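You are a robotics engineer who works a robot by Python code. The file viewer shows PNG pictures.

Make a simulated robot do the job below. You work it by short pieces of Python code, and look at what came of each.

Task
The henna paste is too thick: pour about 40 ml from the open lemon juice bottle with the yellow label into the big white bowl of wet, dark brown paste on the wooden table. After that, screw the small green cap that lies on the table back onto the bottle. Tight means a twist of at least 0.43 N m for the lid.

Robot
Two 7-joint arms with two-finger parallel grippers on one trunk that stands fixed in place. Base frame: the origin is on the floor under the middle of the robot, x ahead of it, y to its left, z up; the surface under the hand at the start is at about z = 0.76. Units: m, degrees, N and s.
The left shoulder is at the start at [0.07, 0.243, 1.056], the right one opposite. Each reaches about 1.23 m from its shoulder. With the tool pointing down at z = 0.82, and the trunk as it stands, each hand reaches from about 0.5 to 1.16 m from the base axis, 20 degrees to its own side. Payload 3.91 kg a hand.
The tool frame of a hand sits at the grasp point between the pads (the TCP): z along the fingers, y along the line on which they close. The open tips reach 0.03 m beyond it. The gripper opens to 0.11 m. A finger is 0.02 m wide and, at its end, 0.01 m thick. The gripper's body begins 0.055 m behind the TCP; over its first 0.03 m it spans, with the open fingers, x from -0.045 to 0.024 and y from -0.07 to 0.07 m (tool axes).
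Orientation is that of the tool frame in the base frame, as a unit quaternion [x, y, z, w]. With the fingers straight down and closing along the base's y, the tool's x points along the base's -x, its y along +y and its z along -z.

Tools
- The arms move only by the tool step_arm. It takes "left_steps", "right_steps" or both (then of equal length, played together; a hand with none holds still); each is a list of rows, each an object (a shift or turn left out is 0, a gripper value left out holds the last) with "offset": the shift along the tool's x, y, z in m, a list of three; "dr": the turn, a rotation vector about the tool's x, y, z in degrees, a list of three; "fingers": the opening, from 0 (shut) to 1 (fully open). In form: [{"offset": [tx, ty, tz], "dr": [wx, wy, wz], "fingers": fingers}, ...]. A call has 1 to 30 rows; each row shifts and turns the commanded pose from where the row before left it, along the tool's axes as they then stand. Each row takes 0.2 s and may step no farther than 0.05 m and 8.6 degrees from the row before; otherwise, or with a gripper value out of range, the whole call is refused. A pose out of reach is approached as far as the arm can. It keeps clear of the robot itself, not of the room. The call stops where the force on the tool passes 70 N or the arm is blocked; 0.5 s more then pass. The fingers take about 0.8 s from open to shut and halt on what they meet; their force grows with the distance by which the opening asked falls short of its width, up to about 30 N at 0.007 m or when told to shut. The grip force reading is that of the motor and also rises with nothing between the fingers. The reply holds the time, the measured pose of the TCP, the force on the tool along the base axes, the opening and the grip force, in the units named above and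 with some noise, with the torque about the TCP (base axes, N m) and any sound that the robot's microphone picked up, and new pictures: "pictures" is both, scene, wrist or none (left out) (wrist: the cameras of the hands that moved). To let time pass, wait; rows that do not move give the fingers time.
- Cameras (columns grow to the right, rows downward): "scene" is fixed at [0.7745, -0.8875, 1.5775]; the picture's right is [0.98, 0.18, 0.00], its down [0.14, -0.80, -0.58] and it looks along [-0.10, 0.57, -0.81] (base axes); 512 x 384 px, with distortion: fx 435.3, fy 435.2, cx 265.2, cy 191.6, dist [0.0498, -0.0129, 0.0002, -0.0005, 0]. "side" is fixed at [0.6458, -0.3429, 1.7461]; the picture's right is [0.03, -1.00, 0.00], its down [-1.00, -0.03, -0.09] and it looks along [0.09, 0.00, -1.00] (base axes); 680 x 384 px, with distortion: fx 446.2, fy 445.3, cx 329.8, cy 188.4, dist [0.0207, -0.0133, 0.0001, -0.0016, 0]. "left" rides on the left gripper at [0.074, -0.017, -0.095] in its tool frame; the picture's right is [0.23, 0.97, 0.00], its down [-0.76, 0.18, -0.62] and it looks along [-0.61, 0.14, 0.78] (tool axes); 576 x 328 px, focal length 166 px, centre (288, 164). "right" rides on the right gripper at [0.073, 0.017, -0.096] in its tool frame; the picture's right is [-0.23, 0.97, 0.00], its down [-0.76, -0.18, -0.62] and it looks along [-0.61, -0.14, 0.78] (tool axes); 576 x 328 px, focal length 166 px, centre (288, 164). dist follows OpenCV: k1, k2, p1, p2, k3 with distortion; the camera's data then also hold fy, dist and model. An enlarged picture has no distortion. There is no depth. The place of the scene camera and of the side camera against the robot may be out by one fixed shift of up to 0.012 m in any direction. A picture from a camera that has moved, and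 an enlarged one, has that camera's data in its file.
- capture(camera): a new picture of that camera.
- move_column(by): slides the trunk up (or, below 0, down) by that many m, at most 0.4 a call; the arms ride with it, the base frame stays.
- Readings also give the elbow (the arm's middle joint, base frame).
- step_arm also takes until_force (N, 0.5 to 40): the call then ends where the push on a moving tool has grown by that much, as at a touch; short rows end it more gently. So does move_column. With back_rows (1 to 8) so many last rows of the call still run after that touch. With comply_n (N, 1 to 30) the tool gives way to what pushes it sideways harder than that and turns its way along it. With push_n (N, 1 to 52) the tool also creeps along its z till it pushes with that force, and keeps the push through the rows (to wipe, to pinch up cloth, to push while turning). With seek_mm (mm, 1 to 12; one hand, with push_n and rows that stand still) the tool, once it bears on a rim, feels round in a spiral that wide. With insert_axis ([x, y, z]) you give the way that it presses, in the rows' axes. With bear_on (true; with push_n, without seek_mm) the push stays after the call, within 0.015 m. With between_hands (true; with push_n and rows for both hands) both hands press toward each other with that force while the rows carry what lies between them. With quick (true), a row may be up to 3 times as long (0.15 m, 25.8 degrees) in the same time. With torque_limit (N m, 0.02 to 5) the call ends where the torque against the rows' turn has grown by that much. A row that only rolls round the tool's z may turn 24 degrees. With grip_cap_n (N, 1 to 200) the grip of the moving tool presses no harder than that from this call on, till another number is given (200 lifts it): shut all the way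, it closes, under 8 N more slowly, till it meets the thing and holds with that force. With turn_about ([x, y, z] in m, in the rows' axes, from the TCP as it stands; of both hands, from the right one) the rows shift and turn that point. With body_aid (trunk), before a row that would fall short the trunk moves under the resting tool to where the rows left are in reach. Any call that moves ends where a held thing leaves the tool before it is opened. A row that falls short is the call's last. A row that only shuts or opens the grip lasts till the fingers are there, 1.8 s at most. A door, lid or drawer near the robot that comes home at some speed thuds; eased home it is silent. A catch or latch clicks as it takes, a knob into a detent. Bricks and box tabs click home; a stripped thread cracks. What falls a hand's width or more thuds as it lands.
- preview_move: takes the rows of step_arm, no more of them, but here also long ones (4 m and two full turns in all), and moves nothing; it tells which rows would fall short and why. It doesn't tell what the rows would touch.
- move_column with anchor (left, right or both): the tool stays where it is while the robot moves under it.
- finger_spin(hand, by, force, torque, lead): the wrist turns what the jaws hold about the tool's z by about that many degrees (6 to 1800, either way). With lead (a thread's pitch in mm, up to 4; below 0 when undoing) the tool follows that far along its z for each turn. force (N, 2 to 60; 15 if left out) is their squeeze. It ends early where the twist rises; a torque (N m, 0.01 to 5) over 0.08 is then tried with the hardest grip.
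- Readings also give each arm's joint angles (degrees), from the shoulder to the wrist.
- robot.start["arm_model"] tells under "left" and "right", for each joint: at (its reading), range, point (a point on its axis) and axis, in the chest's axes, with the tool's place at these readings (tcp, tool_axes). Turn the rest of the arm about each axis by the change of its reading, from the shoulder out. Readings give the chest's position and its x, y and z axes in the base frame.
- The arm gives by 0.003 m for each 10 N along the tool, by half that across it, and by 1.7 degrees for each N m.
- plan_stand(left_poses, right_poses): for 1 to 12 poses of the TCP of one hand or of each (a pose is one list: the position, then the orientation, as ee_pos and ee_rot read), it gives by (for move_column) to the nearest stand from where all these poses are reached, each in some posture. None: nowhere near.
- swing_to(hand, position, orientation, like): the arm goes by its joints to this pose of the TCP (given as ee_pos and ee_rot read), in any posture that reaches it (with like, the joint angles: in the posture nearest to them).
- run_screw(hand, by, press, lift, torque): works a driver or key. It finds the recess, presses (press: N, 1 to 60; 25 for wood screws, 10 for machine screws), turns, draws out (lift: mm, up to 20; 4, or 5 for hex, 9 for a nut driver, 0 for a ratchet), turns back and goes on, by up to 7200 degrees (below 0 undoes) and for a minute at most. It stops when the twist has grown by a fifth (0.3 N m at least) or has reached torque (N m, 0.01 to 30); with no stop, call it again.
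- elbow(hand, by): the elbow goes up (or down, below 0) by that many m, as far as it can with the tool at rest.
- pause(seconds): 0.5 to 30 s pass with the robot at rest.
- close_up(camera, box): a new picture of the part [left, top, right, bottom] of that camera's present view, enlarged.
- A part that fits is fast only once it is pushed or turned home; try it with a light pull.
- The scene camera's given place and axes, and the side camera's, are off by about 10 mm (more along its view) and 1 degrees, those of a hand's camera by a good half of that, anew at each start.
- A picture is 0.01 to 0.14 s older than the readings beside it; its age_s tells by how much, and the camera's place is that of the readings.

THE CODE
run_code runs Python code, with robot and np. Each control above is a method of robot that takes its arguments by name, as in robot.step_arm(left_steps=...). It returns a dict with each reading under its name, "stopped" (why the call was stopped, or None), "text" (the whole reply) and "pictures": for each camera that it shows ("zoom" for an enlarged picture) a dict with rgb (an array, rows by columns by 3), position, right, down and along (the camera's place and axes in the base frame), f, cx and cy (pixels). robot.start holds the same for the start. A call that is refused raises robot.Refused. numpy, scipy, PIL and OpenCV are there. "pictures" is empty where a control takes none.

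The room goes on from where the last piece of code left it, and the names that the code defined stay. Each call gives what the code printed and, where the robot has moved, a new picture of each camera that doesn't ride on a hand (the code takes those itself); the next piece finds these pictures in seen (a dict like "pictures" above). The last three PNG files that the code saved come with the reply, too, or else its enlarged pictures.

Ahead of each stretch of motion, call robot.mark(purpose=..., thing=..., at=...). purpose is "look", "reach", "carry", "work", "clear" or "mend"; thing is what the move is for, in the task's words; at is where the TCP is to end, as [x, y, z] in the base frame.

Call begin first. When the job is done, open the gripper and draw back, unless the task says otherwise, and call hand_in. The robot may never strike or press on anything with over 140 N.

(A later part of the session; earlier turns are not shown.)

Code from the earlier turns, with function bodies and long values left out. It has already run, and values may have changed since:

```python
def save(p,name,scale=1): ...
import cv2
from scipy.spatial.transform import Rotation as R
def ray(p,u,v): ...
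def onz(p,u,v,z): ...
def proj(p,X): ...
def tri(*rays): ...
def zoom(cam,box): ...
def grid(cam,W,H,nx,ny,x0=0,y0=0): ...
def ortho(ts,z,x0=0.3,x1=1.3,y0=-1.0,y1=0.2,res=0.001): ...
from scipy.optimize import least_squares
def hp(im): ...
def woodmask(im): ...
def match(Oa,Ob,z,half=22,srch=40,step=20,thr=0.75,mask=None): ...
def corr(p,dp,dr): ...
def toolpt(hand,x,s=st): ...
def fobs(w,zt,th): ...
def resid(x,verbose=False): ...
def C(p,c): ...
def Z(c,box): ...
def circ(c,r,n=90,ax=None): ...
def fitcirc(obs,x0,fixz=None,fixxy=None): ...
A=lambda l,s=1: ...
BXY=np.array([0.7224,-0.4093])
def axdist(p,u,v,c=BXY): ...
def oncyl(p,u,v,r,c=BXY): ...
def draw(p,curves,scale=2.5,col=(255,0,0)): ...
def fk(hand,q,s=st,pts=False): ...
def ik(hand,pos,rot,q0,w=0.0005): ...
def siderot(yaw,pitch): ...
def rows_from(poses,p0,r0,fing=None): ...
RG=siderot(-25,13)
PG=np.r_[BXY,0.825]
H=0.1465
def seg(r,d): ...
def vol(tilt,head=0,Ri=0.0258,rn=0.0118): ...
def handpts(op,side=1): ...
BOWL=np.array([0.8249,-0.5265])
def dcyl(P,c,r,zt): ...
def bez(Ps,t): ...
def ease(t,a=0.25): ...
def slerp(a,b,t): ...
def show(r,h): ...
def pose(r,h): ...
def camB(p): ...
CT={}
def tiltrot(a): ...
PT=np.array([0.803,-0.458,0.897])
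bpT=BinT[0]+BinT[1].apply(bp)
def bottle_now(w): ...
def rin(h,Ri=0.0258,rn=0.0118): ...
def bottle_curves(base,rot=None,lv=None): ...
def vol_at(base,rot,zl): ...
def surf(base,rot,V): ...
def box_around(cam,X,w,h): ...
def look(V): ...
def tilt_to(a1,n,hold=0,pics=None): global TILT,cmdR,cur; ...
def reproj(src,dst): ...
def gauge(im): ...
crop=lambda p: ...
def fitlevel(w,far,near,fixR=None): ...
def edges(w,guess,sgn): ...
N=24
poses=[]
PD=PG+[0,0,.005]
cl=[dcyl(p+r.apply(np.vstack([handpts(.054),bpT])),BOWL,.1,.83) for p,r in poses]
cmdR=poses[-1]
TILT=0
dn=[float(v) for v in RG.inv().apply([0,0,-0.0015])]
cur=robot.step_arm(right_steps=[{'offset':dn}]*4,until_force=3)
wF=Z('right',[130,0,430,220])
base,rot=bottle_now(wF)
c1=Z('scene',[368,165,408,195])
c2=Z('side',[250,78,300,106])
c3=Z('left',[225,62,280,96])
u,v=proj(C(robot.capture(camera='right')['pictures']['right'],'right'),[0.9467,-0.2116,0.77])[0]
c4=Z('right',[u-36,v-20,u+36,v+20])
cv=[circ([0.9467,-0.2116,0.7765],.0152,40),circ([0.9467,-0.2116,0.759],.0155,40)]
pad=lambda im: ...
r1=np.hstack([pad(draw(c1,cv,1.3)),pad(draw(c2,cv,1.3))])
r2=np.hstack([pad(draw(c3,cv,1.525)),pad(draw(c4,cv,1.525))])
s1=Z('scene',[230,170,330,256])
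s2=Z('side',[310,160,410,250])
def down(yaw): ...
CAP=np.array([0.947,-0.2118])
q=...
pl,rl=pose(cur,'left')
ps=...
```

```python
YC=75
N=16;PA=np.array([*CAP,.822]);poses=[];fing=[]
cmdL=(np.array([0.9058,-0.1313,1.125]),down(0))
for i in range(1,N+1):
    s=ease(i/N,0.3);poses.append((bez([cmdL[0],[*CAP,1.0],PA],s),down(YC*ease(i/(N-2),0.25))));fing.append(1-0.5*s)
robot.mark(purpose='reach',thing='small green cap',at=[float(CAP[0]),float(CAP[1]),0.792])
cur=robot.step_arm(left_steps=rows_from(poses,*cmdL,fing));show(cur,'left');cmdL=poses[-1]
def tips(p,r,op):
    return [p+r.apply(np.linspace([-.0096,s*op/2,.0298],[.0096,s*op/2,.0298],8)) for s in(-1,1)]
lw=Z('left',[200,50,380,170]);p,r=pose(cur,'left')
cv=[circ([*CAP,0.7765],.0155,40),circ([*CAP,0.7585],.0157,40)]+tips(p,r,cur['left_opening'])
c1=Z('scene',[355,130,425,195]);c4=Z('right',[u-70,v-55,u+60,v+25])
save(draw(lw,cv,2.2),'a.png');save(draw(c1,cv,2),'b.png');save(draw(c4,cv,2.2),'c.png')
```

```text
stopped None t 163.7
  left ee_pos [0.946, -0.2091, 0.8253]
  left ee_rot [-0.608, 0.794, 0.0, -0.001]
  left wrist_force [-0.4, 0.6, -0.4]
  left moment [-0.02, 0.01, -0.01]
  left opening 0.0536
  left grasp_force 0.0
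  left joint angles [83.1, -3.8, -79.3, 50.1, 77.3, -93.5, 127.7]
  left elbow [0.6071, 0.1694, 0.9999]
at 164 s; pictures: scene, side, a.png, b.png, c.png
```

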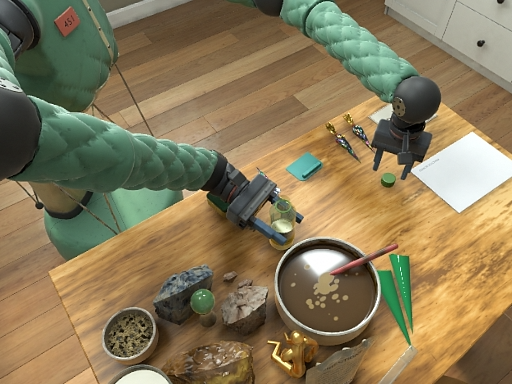

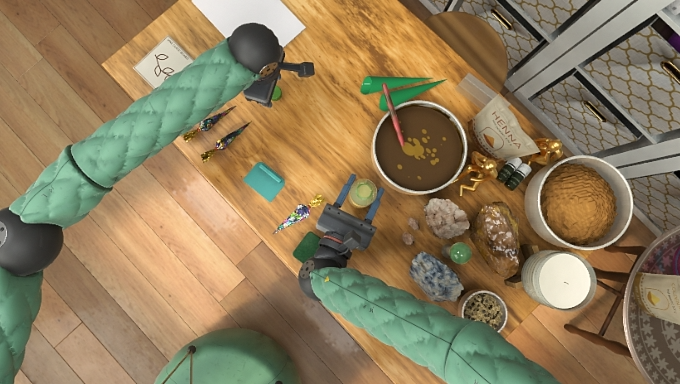

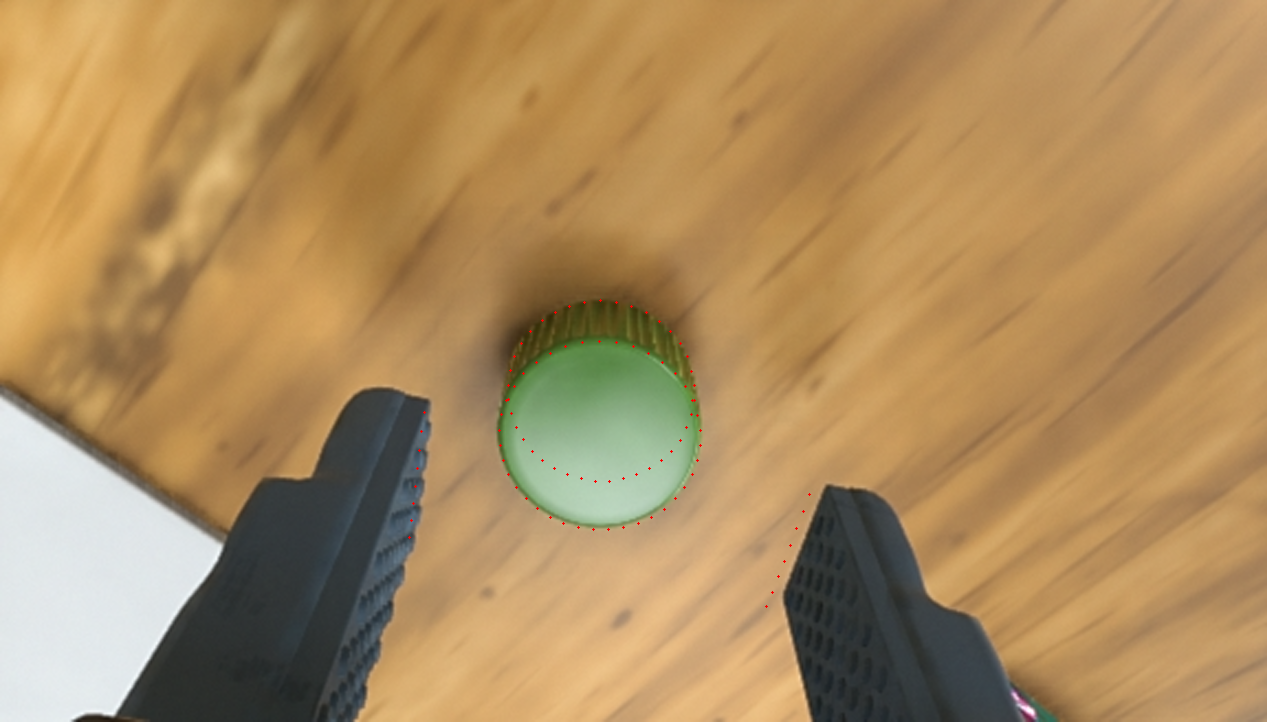

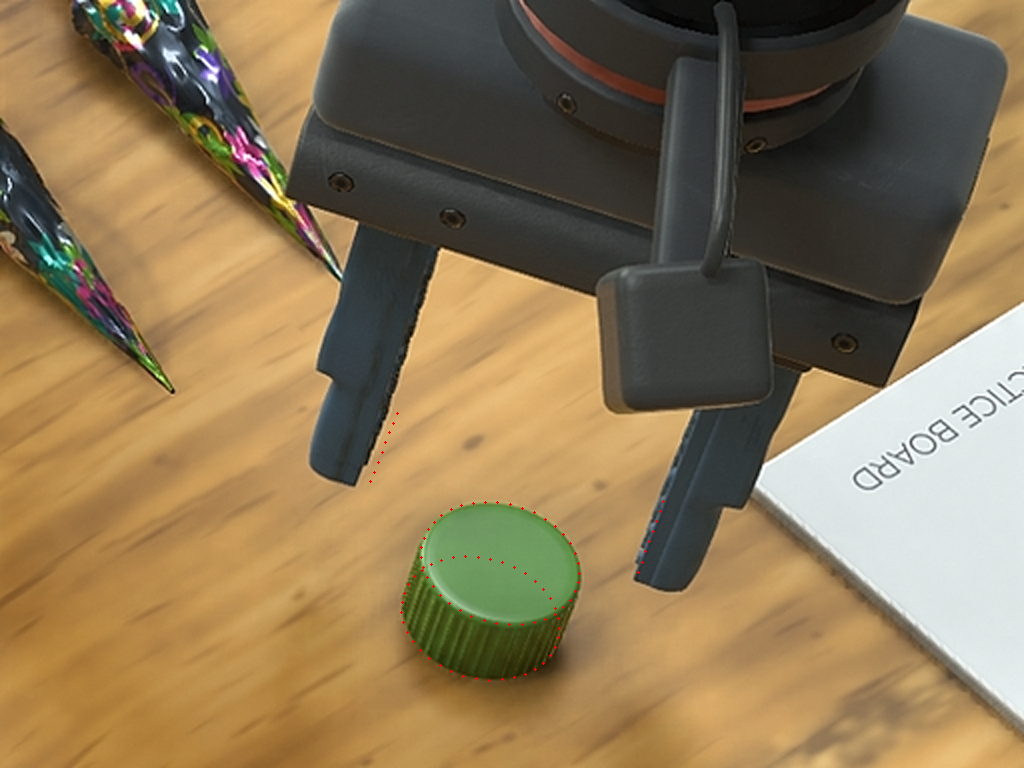

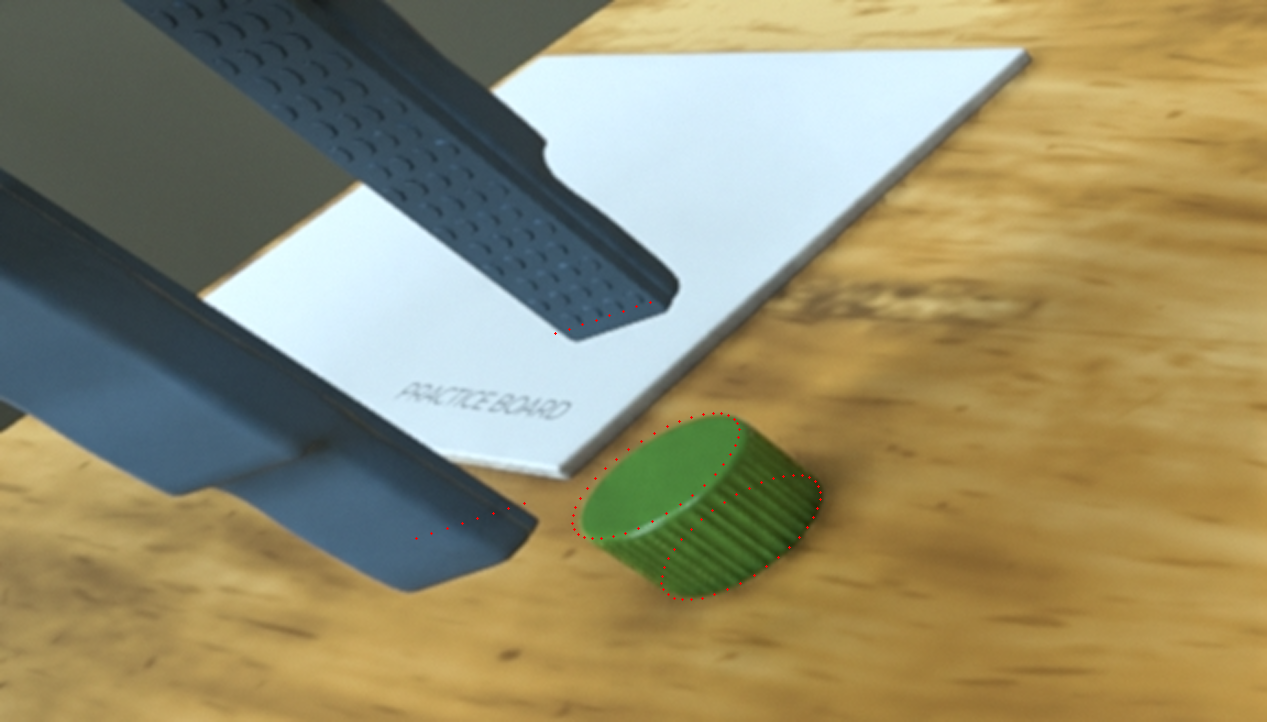

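```python
Xa,e=tri(ray(lw,429/2.2,400/2.2),ray(c1,634/2,580/2),ray(c4,667/2.2,310/2.2));print(Xa,np.array(e))
Xb,e=tri(ray(lw,826/2.2,485/2.2),ray(c1,356/2,485/2),ray(c4,537/2.2,521/2.2));print(Xb,np.array(e))
zt_=(Xa[2]+Xb[2])/2
Xc=onz(lw,783/2.2,598/2.2,zt_);Xd=onz(c4,577/2.2,341/2.2,zt_);print(Xc,Xd,np.linalg.norm(Xc-Xb),np.linalg.norm(Xd-Xa))
xt=down(YC).apply([1,0,0]);print('tip centre',(Xa+Xb)/2-xt*0.0098,(Xa+Xb+Xc+Xd)/4,'cmd',cmdL[0])
raw=robot.capture(camera='left')['pictures']['left']
def tool_from_cam(raw,h):
    r=camB(raw)*CT[h][1].inv();return raw['position']-r.apply(CT[h][0]),r
p,r=tool_from_cam(raw,'left');print(p,r.apply([0,0,1]),raw['position']-r.apply([0.074,-0.017,-0.095]))
```

```text
[ 0.9689 -0.2262  0.7933] [0.0001 0.0003 0.0004]
[ 0.9151 -0.2115  0.7934] [0.0002 0.0005 0.0003]
[ 0.9198 -0.1929  0.7933] [ 0.9726 -0.2092  0.7933] 0.01921352335374039 0.0173935336215332
tip centre [ 0.9445 -0.2094  0.7933] [ 0.9441 -0.2099  0.7933] cmd [ 0.947  -0.2118  0.822 ]
[ 0.9441 -0.2099  0.8238] [-0.0007  0.0006 -1.    ] [ 0.9454 -0.2095  0.8236]
at 164 s; pictures: none, as the robot has not moved
```

```python
N=6;d=np.array([0.0027,-0.0021,-0.0316]);poses=[]
for i in range(1,N+1):
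    poses.append((cmdL[0]+d*[ease(i/4,.3),ease(i/4,.3),ease(i/N,.35)],cmdL[1]))
cur=robot.step_arm(left_steps=rows_from(poses,*cmdL)+[{},{'fingers':0.0}],grip_cap_n=20);show(cur,'left');cmdL=poses[-1]
lw=Z('left',[200,70,380,190]);c1=Z('scene',[360,150,420,200]);c4=Z('right',[u-45,v-30,u+45,v+22])
raw=robot.capture(camera='left')['pictures']['left'];p,r=tool_from_cam(raw,'left');print(p,r.apply([0,0,1]))
cv=[circ([*CAP,0.7765],.0155,40),circ([*CAP,0.7585],.0157,40)]+tips(p,r,cur['left_opening']+.002)
save(draw(lw,cv,2.2),'a.png');save(draw(c1,cv,2),'b.png');save(draw(c4,cv,2.2),'c.png')
```

```text
stopped None t 166.7
  left ee_pos [0.9472, -0.2133, 0.7918]
  left ee_rot [-0.608, 0.794, 0.002, 0.003]
  left wrist_force [-0.5, 1.1, -0.3]
  left moment [-0.02, 0.0, -0.01]
  left opening 0.0307
  left grasp_force 18.0
  left joint angles [81.4, -4.9, -79.8, 48.1, 75.6, -91.9, 126.9]
  left elbow [0.5998, 0.1584, 0.9836]
[ 0.9462 -0.2136  0.7912] [ 0.0028  0.0077 -1.    ]
at 167 s; pictures: scene, side, a.png, b.png, c.png
```

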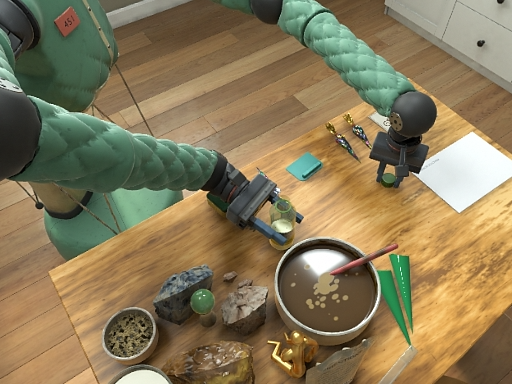

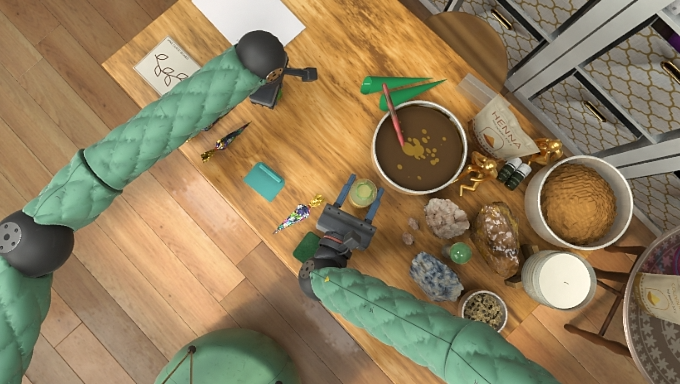

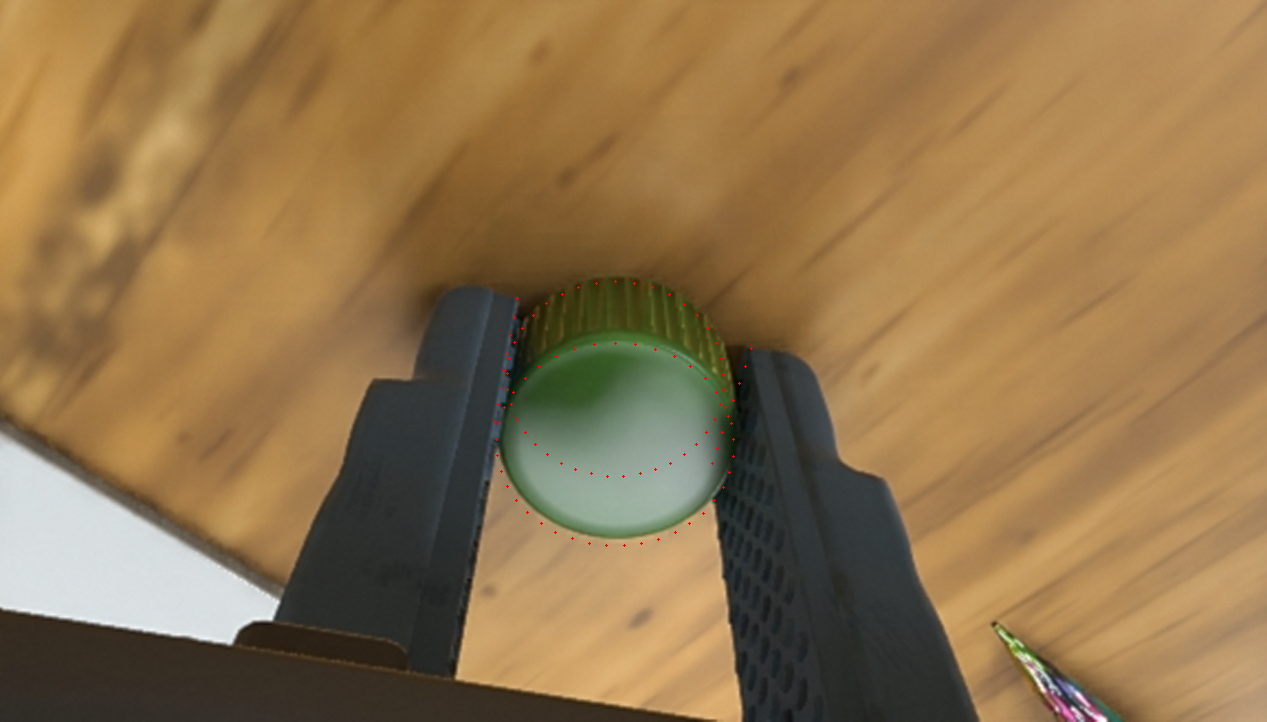

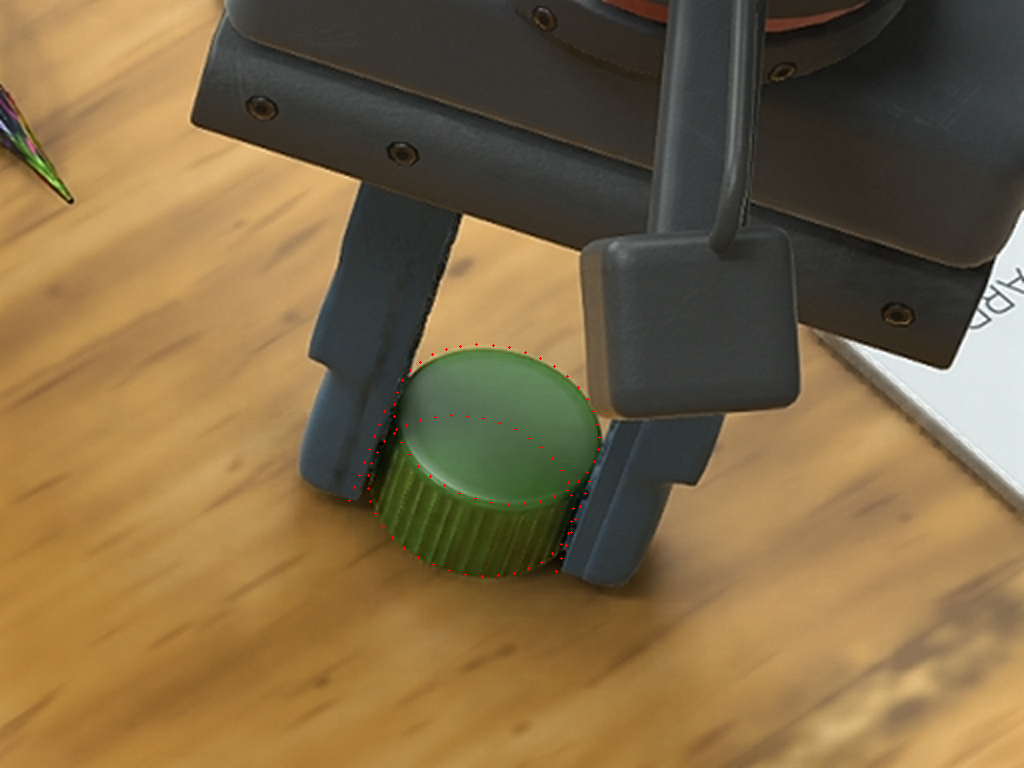

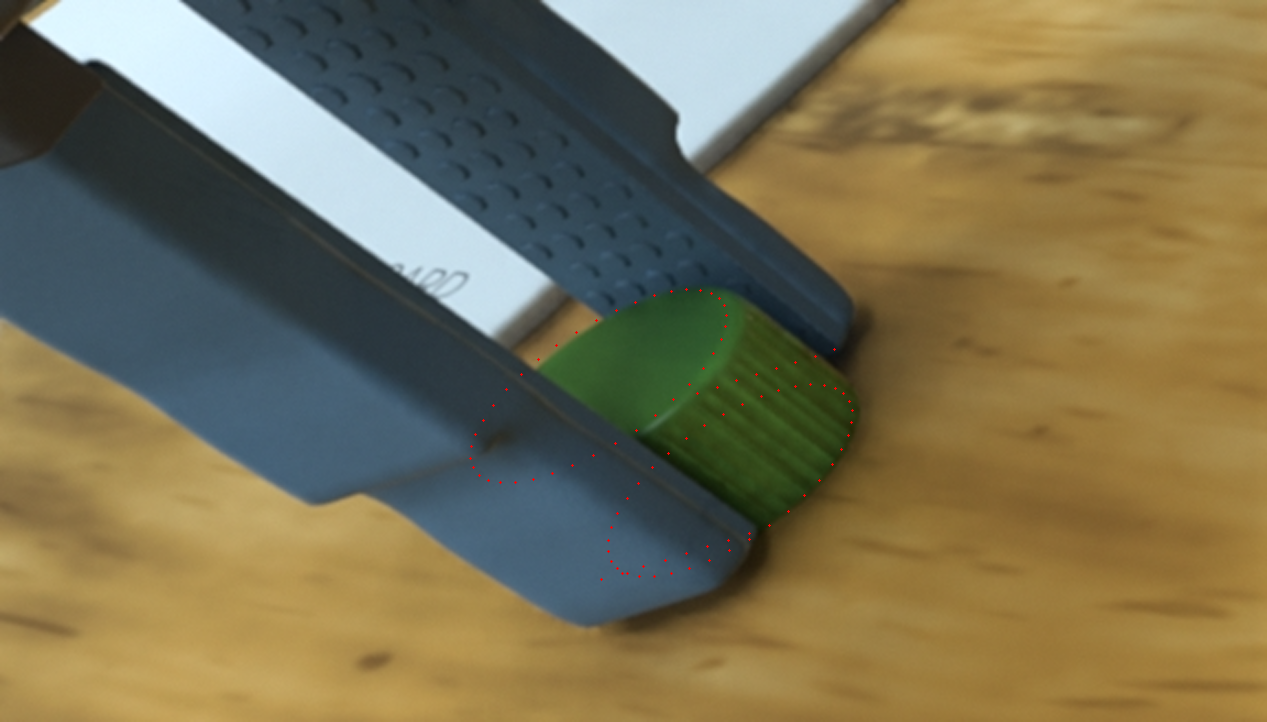

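```python
cap_img=lw
Bc=camB(lw);CinC=(Bc.inv().apply(np.r_[CAP+[-.0002,-.0009],.7585]-lw['position']),Bc.inv())
N=20;PH=np.array([0.7225,-0.4100,0.946]);poses=[]
for i in range(1,N+1):
    poses.append((bez([cmdL[0],cmdL[0]+[0,0,.14],PH+[0.02,0.02,.07],PH],ease(i/N,0.3)),cmdL[1]))
print(np.round([dcyl(p+circ([0,0,-.033],.028,12),BXY,.027,.9065) for p,r in poses],3))
robot.mark(purpose='carry',thing='small green cap',at=[0.7225,-0.41,0.926])
cur=robot.step_arm(left_steps=rows_from(poses,*cmdL)+[{}]);show(cur,'left');show(cur,'right');cmdL=poses[-1]
def look2():
    lw=Z('left',[200,50,380,190]);rw=Z('right',[190,0,350,90]);sc=Z('scene',[255,175,315,230])
    base,rot=bottle_now(rw);Bc=camB(lw);cp=lw['position']+Bc.apply(CinC[0]);cr=Bc*CinC[1]
    print('neck',base+rot.apply([0,0,H]),rot.apply([0,0,1]),'cap',cp,cr.apply([0,0,1]))
    cv=bottle_curves(base,rot)[1:]+[circ(cp,.0157,40,cr),circ(cp+cr.apply([0,0,.018]),.0155,40,cr)]
    save(draw(lw,cv,2.2),'a.png');save(draw(rw,cv,2.2),'b.png');save(draw(sc,cv,2.2),'c.png');return lw,rw,sc
lw,rw,sc=look2()
```

```text
[0.245 0.245 0.243 0.238 0.229 0.213 0.191 0.165 0.136 0.106 0.077 0.052
 0.035 0.031 0.028 0.022 0.016 0.011 0.008 0.007]
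stopped None t 171.0
  left ee_pos [0.7206, -0.4096, 0.9478]
  left ee_rot [-0.608, 0.794, 0.001, -0.002]
  left wrist_force [-0.6, -0.5, -0.3]
  left moment [-0.02, 0.01, -0.01]
  left opening 0.0306
  left grasp_force 17.1
  left joint angles [90.2, -14.4, -79.0, 65.6, 85.3, -99.7, 154.5]
  left elbow [0.5851, 0.0729, 1.063]
stopped None t 171.0
  right ee_pos [0.7208, -0.4084, 0.8277]
  right ee_rot [0.764, -0.168, 0.609, 0.135]
  right wrist_force [-0.2, 1.3, 0.3]
  right moment [0.04, -0.01, -0.02]
  right opening 0.0534
  right grasp_force 17.6
  right joint angles [-52.9, 136.1, 16.5, 129.3, 5.7, -84.2, -39.3]
  right elbow [0.4085, -0.6104, 1.2671]
neck [ 0.7227 -0.4088  0.9051] [0.0029 0.0011 1.    ] cap [ 0.7203 -0.409   0.9151] [0.006  0.0068 1.    ]
at 171 s; pictures: scene, side, a.png, b.png, c.png
```

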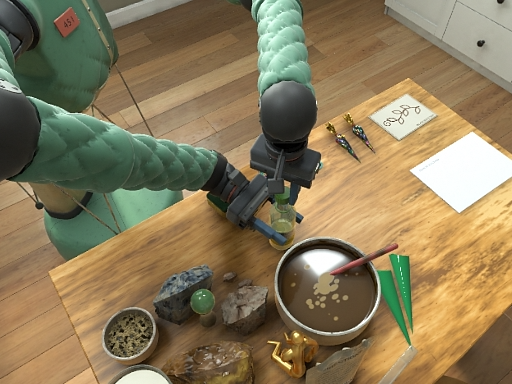

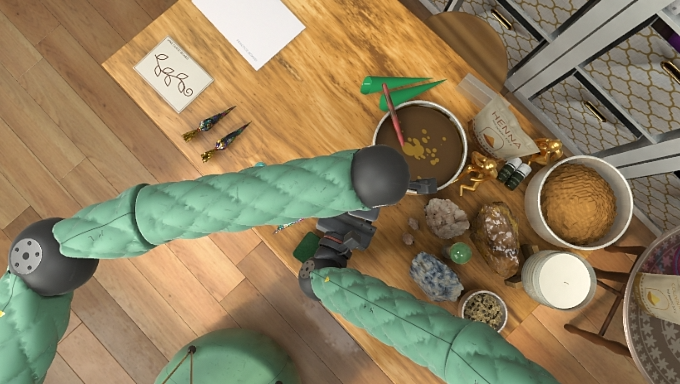

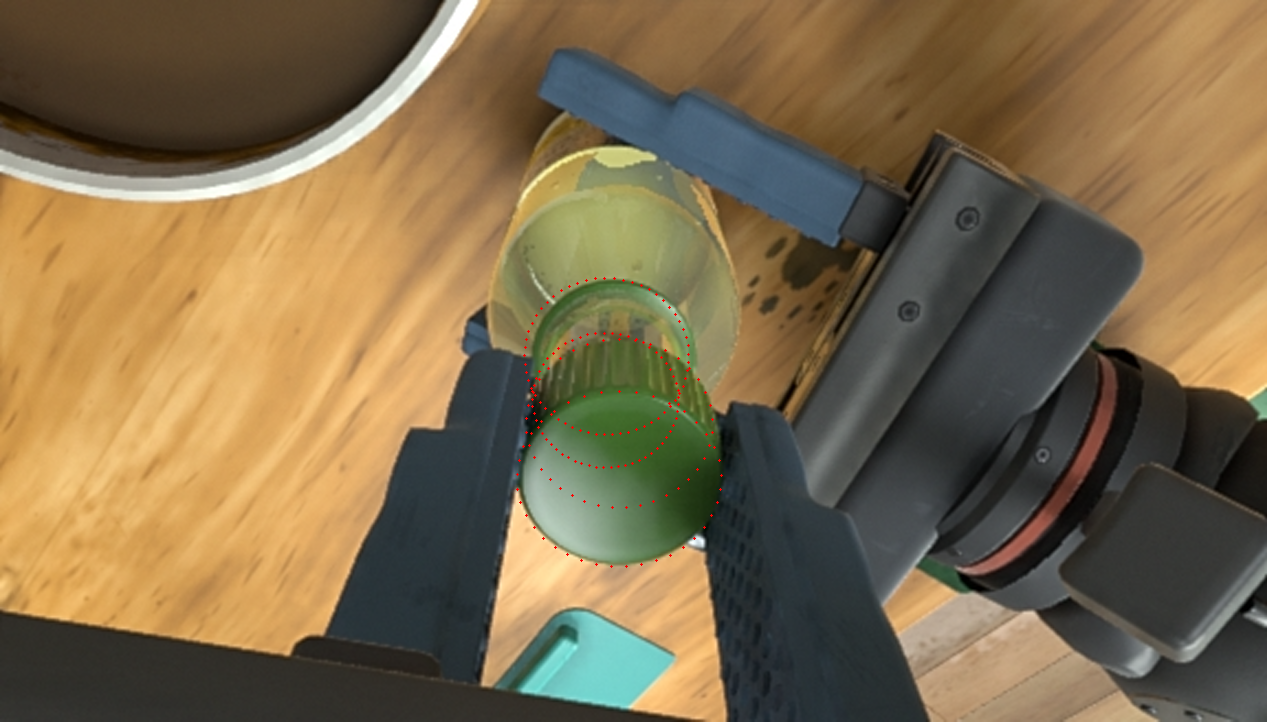

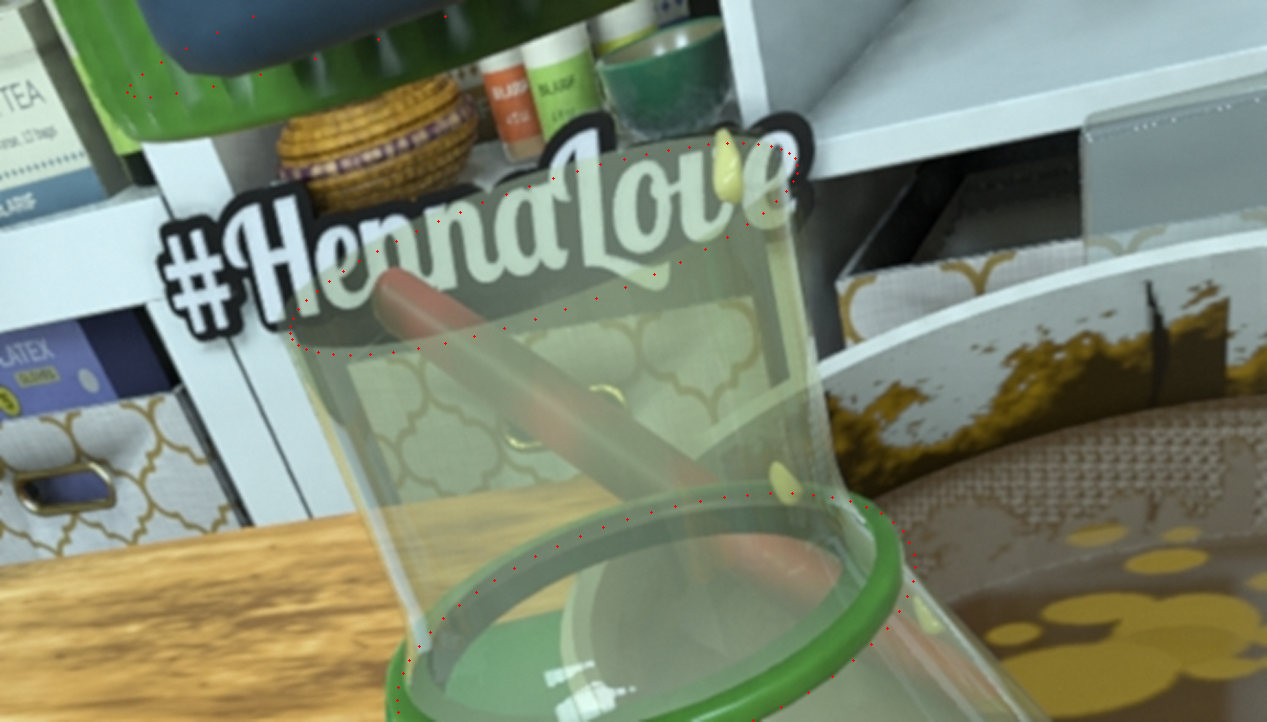

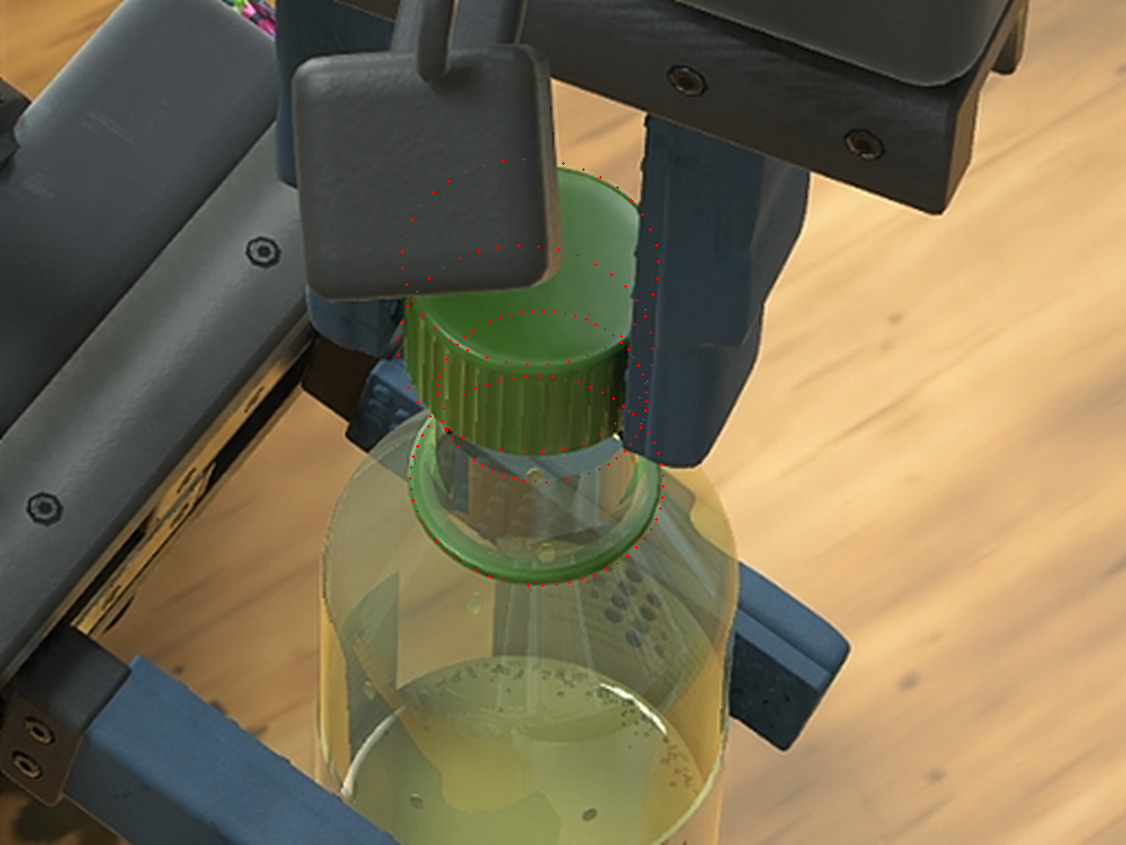

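```python
capo=[(rw,A([(112,120),(150,141),(250,128),(400,85),(550,35),(630,3)],2.2)),(sc,A([(412,380),(450,430),(530,456),(600,437)],2.2)),(lw,A([(545,375),(575,345),(615,337),(665,350),(695,385)],2.2))]
ringo=[(rw,A([(388,690),(780,478),(903,555),(600,510),(760,715)],2.2)),(sc,A([(409,470),(535,584),(662,480),(450,553),(620,557)],2.2)),(lw,A([(532,350),(612,279),(693,350)],2.2))]
def fitring(obs,x0,r):
    def f(x):
        P=circ(x,r,2000);out=[]
        for p,pts in obs:
            for u_,v_ in pts:
                o,d=ray(p,u_,v_);out.append(np.linalg.norm(np.cross(P-o,d),axis=1).min()*np.sign(np.linalg.norm(onz(p,u_,v_,x[2])[:2]-x[:2])-r))
        return np.array(out)*1000
    s=least_squares(f,x0,diff_step=1e-4);return s.x,np.round(s.fun,2)
print(fitring(capo,[.7205,-.409,.9135],.0158));print(fitring(ringo,[.7223,-.409,.887],.0162))
print(fitring(capo[:2],[.7205,-.409,.9135],.0158));print(fitring(ringo[:2],[.7223,-.409,.887],.0162))
print(cur['text'])
```

```text
(array([ 0.7209, -0.4082,  0.9138]), array([ 0.43,  0.01,  0.08,  0.04,  0.07,  0.05, -0.38,  0.01,  0.17,
       -0.25, -0.69,  0.42,  0.42,  0.39, -0.37]))
(array([ 0.7221, -0.4085,  0.8874]), array([-0.15,  0.27, -0.76,  0.35,  0.18, -0.47,  0.47,  0.06, -0.04,
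        0.31, -1.09,  0.18,  0.18]))
(array([ 0.7211, -0.408 ,  0.9138]), array([ 0.34, -0.03,  0.06,  0.03,  0.07,  0.06, -0.18,  0.19,  0.29,
       -0.22]))
(array([ 0.7225, -0.4086,  0.8873]), array([-0.16,  0.22, -0.64,  0.28,  0.32, -0.09,  0.32, -0.33,  0.07,
       -0.04]))
time_s: 171.0
left_ee_pos: [0.7206, -0.4096, 0.9478]
left_ee_rot: [-0.608, 0.794, 0.001, -0.002]
left_wrist_force: [-0.6, -0.5, -0.3]
left_moment: [-0.02, 0.01, -0.01]
left_opening: 0.0306
left_grasp_force: 17.1
left_joint angles: [90.2, -14.4, -79.0, 65.6, 85.3, -99.7, 154.5]
left_elbow: [0.5851, 0.0729, 1.063]
right_ee_pos: [0.7208, -0.4084, 0.8277]
right_ee_rot: [0.764, -0.168, 0.609, 0.135]
right_wrist_force: [-0.2, 1.3, 0.3]
right_moment: [0.04, -0.01, -0.02]
right_opening: 0.0534
right_grasp_force: 17.6
right_joint angles: [-52.9, 136.1, 16.5, 129.3, 5.7, -84.2, -39.3]
right_elbow: [0.4085, -0.6104, 1.2671]
left joints allow a turn about the tool's z of: [320.0, -20.0]
trunk travel left (down, up): [-0.501, 0.439]
chest position: [0.0105, -0.0048, 1.0553]
chest axes: [[1.0, 0.0, -0.0098], [0.0, 1.0, 0.0052], [0.0098, -0.0052, 0.9999]]
at 171 s; pictures: none, as the robot has not moved
```

```python
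d=np.array([0.0014,-0.0005,0]);zs=[-.003,-.006,-.009,-.012,-.014,-.016,-.0175,-.019,-.020,-.021,-.022,-.023,-.024,-.025,-.026]
poses=[(cmdL[0]+d*min(1,(i+1)/2)+[0,0,z],cmdL[1]) for i,z in enumerate(zs)]
cur=robot.step_arm(left_steps=rows_from(poses,*cmdL),until_force=4);print(cur['text'])
lw,rw,sc=look2()
```

```text
time_s: 173.8
left_ee_pos: [0.7223, -0.4093, 0.9289]
left_ee_rot: [-0.609, 0.793, 0.003, -0.001]
left_wrist_force: [0.2, 0.7, 0.5]
left_moment: [0.02, -0.01, -0.01]
left_opening: 0.0306
left_grasp_force: 17.3
left_joint angles: [88.9, -14.4, -79.7, 65.5, 84.3, -99.1, 154.2]
left_elbow: [0.5852, 0.0747, 1.0503]
right_ee_pos: [0.7212, -0.4088, 0.8273]
right_ee_rot: [0.764, -0.168, 0.609, 0.134]
right_wrist_force: [0.6, -1.3, -0.6]
right_moment: [0.07, -0.06, 0.01]
right_opening: 0.0534
right_grasp_force: 17.2
right_joint angles: [-52.9, 136.0, 16.5, 129.3, 5.6, -84.2, -39.3]
right_elbow: [0.4085, -0.6104, 1.2671]
left joints allow a turn about the tool's z of: [320.0, -20.0]
trunk travel left (down, up): [-0.5, 0.44]
chest position: [0.0105, -0.0048, 1.0553]
chest axes: [[1.0, 0.0001, -0.0099], [0.0, 1.0, 0.0052], [0.0099, -0.0052, 0.9999]]
stopped in row 11 (left hand): the force on the tool changed by as much as was asked; the commanded pose now lies on the row's line, as far along as the tool got
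neck [ 0.7229 -0.4088  0.907 ] [0.0005 0.0015 1.    ] cap [ 0.7224 -0.4102  0.8947] [0.0079 0.0018 1.    ]
at 174 s; pictures: scene, side, a.png, b.png, c.png
```

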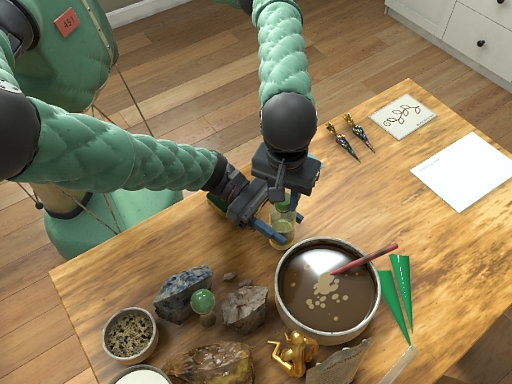

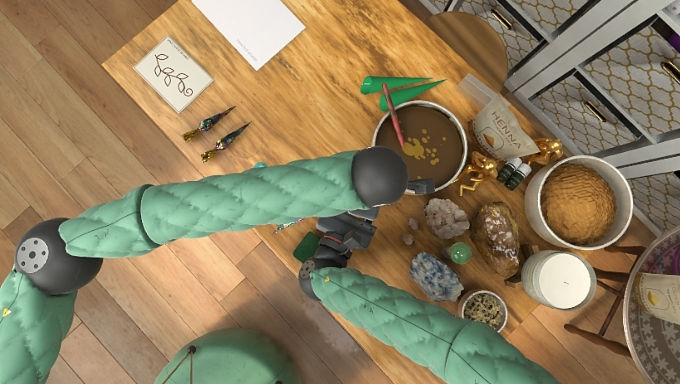

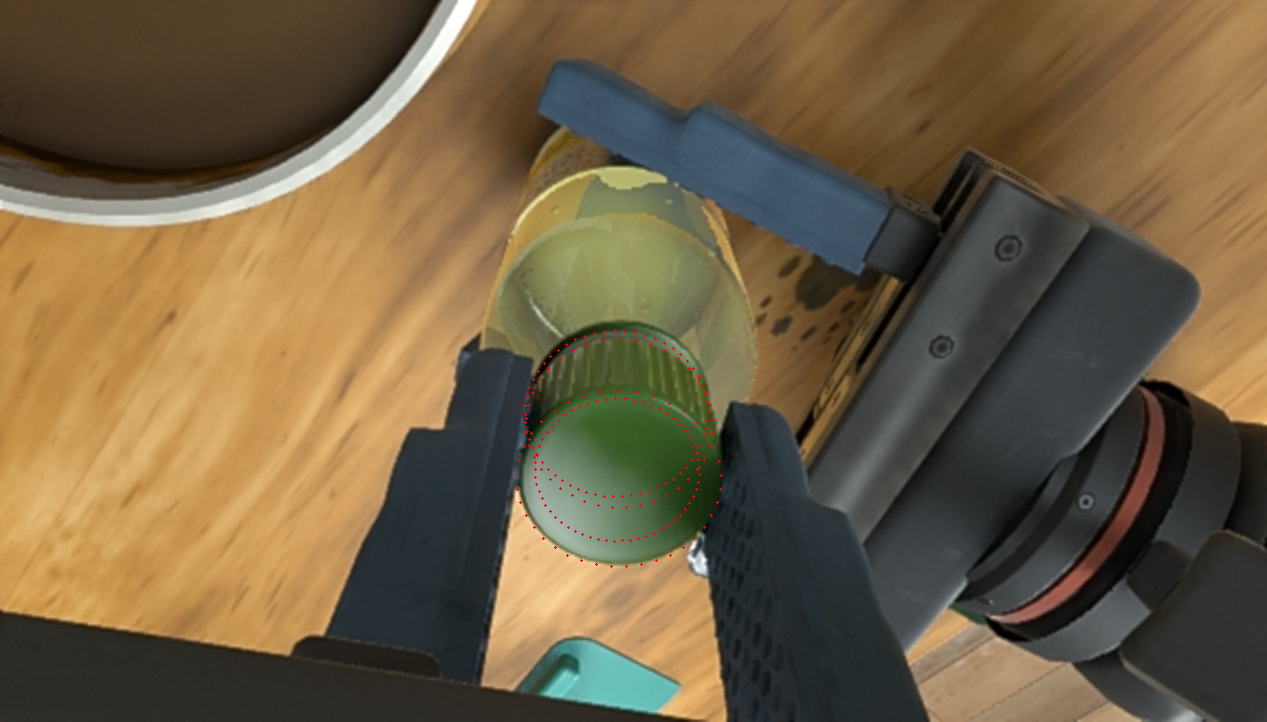

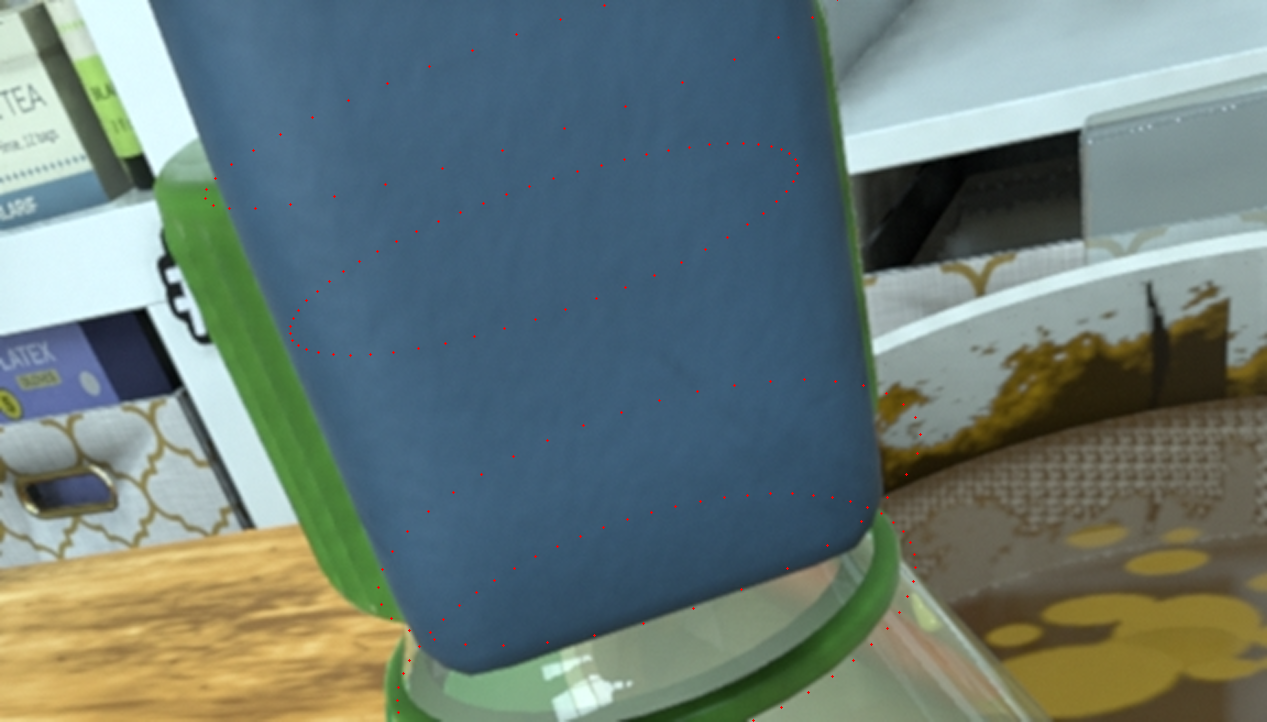

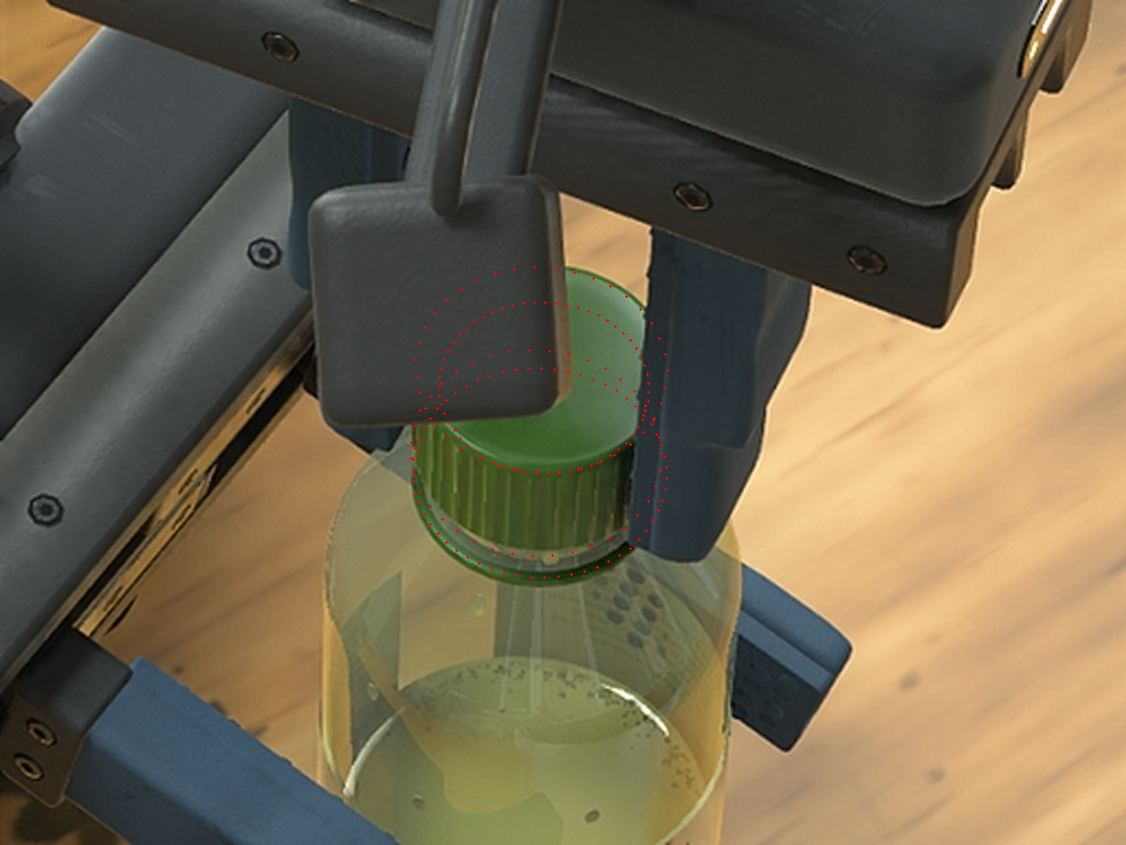

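```python
robot.mark(purpose='work',thing='small green cap',at=[0.7223,-0.4093,0.925])
TA=[-0.0016,0,0.024]
try:
    cur=robot.step_arm(left_steps=[{}]+[{'dr':[0,0,5]}]+[{'dr':[0,0,10.8]}]*28,push_n=5,torque_limit=0.3,turn_about=TA)
except robot.Refused as e:
    print('refused',e)
    cur=robot.step_arm(left_steps=[{}]+[{'dr':[0,0,8.5]}]*29,push_n=5,torque_limit=0.3,turn_about=TA)
print(cur['text'])
lw,rw,sc=look2()
```

```text
time_s: 179.6
left_ee_pos: [0.7224, -0.4099, 0.9255]
left_ee_rot: [1.0, -0.003, -0.001, 0.001]
left_wrist_force: [0.0, -1.1, 0.2]
left_moment: [-0.03, -0.02, -0.38]
left_opening: 0.0306
left_grasp_force: 17.3
left_joint angles: [88.3, -14.2, -79.2, 65.7, 83.4, -99.0, -101.2]
left_elbow: [0.583, 0.0738, 1.0454]
right_ee_pos: [0.7208, -0.4088, 0.8273]
right_ee_rot: [0.764, -0.168, 0.608, 0.133]
right_wrist_force: [0.0, -0.1, -1.5]
right_moment: [0.0, -0.09, 0.39]
right_opening: 0.0534
right_grasp_force: 17.2
right_joint angles: [-52.8, 136.0, 16.5, 129.4, 5.6, -84.0, -39.3]
right_elbow: [0.4073, -0.6097, 1.2651]
left joints allow a turn about the tool's z of: [70.0, -280.0]
trunk travel left (down, up): [-0.5, 0.44]
chest position: [0.0104, -0.005, 1.0552]
chest axes: [[1.0, -0.0001, -0.0098], [0.0001, 1.0, 0.0054], [0.0098, -0.0054, 0.9999]]
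stopped in row 27 (left hand): the torque grew by the amount asked; the commanded pose is now the measured one
neck [ 0.7223 -0.4107  0.907 ] [ 0.0037 -0.002   1.    ] cap [ 0.7248 -0.4115  0.8925] [-0.0065  0.0014  1.    ]
at 180 s; pictures: scene, side, a.png, b.png, c.png
```

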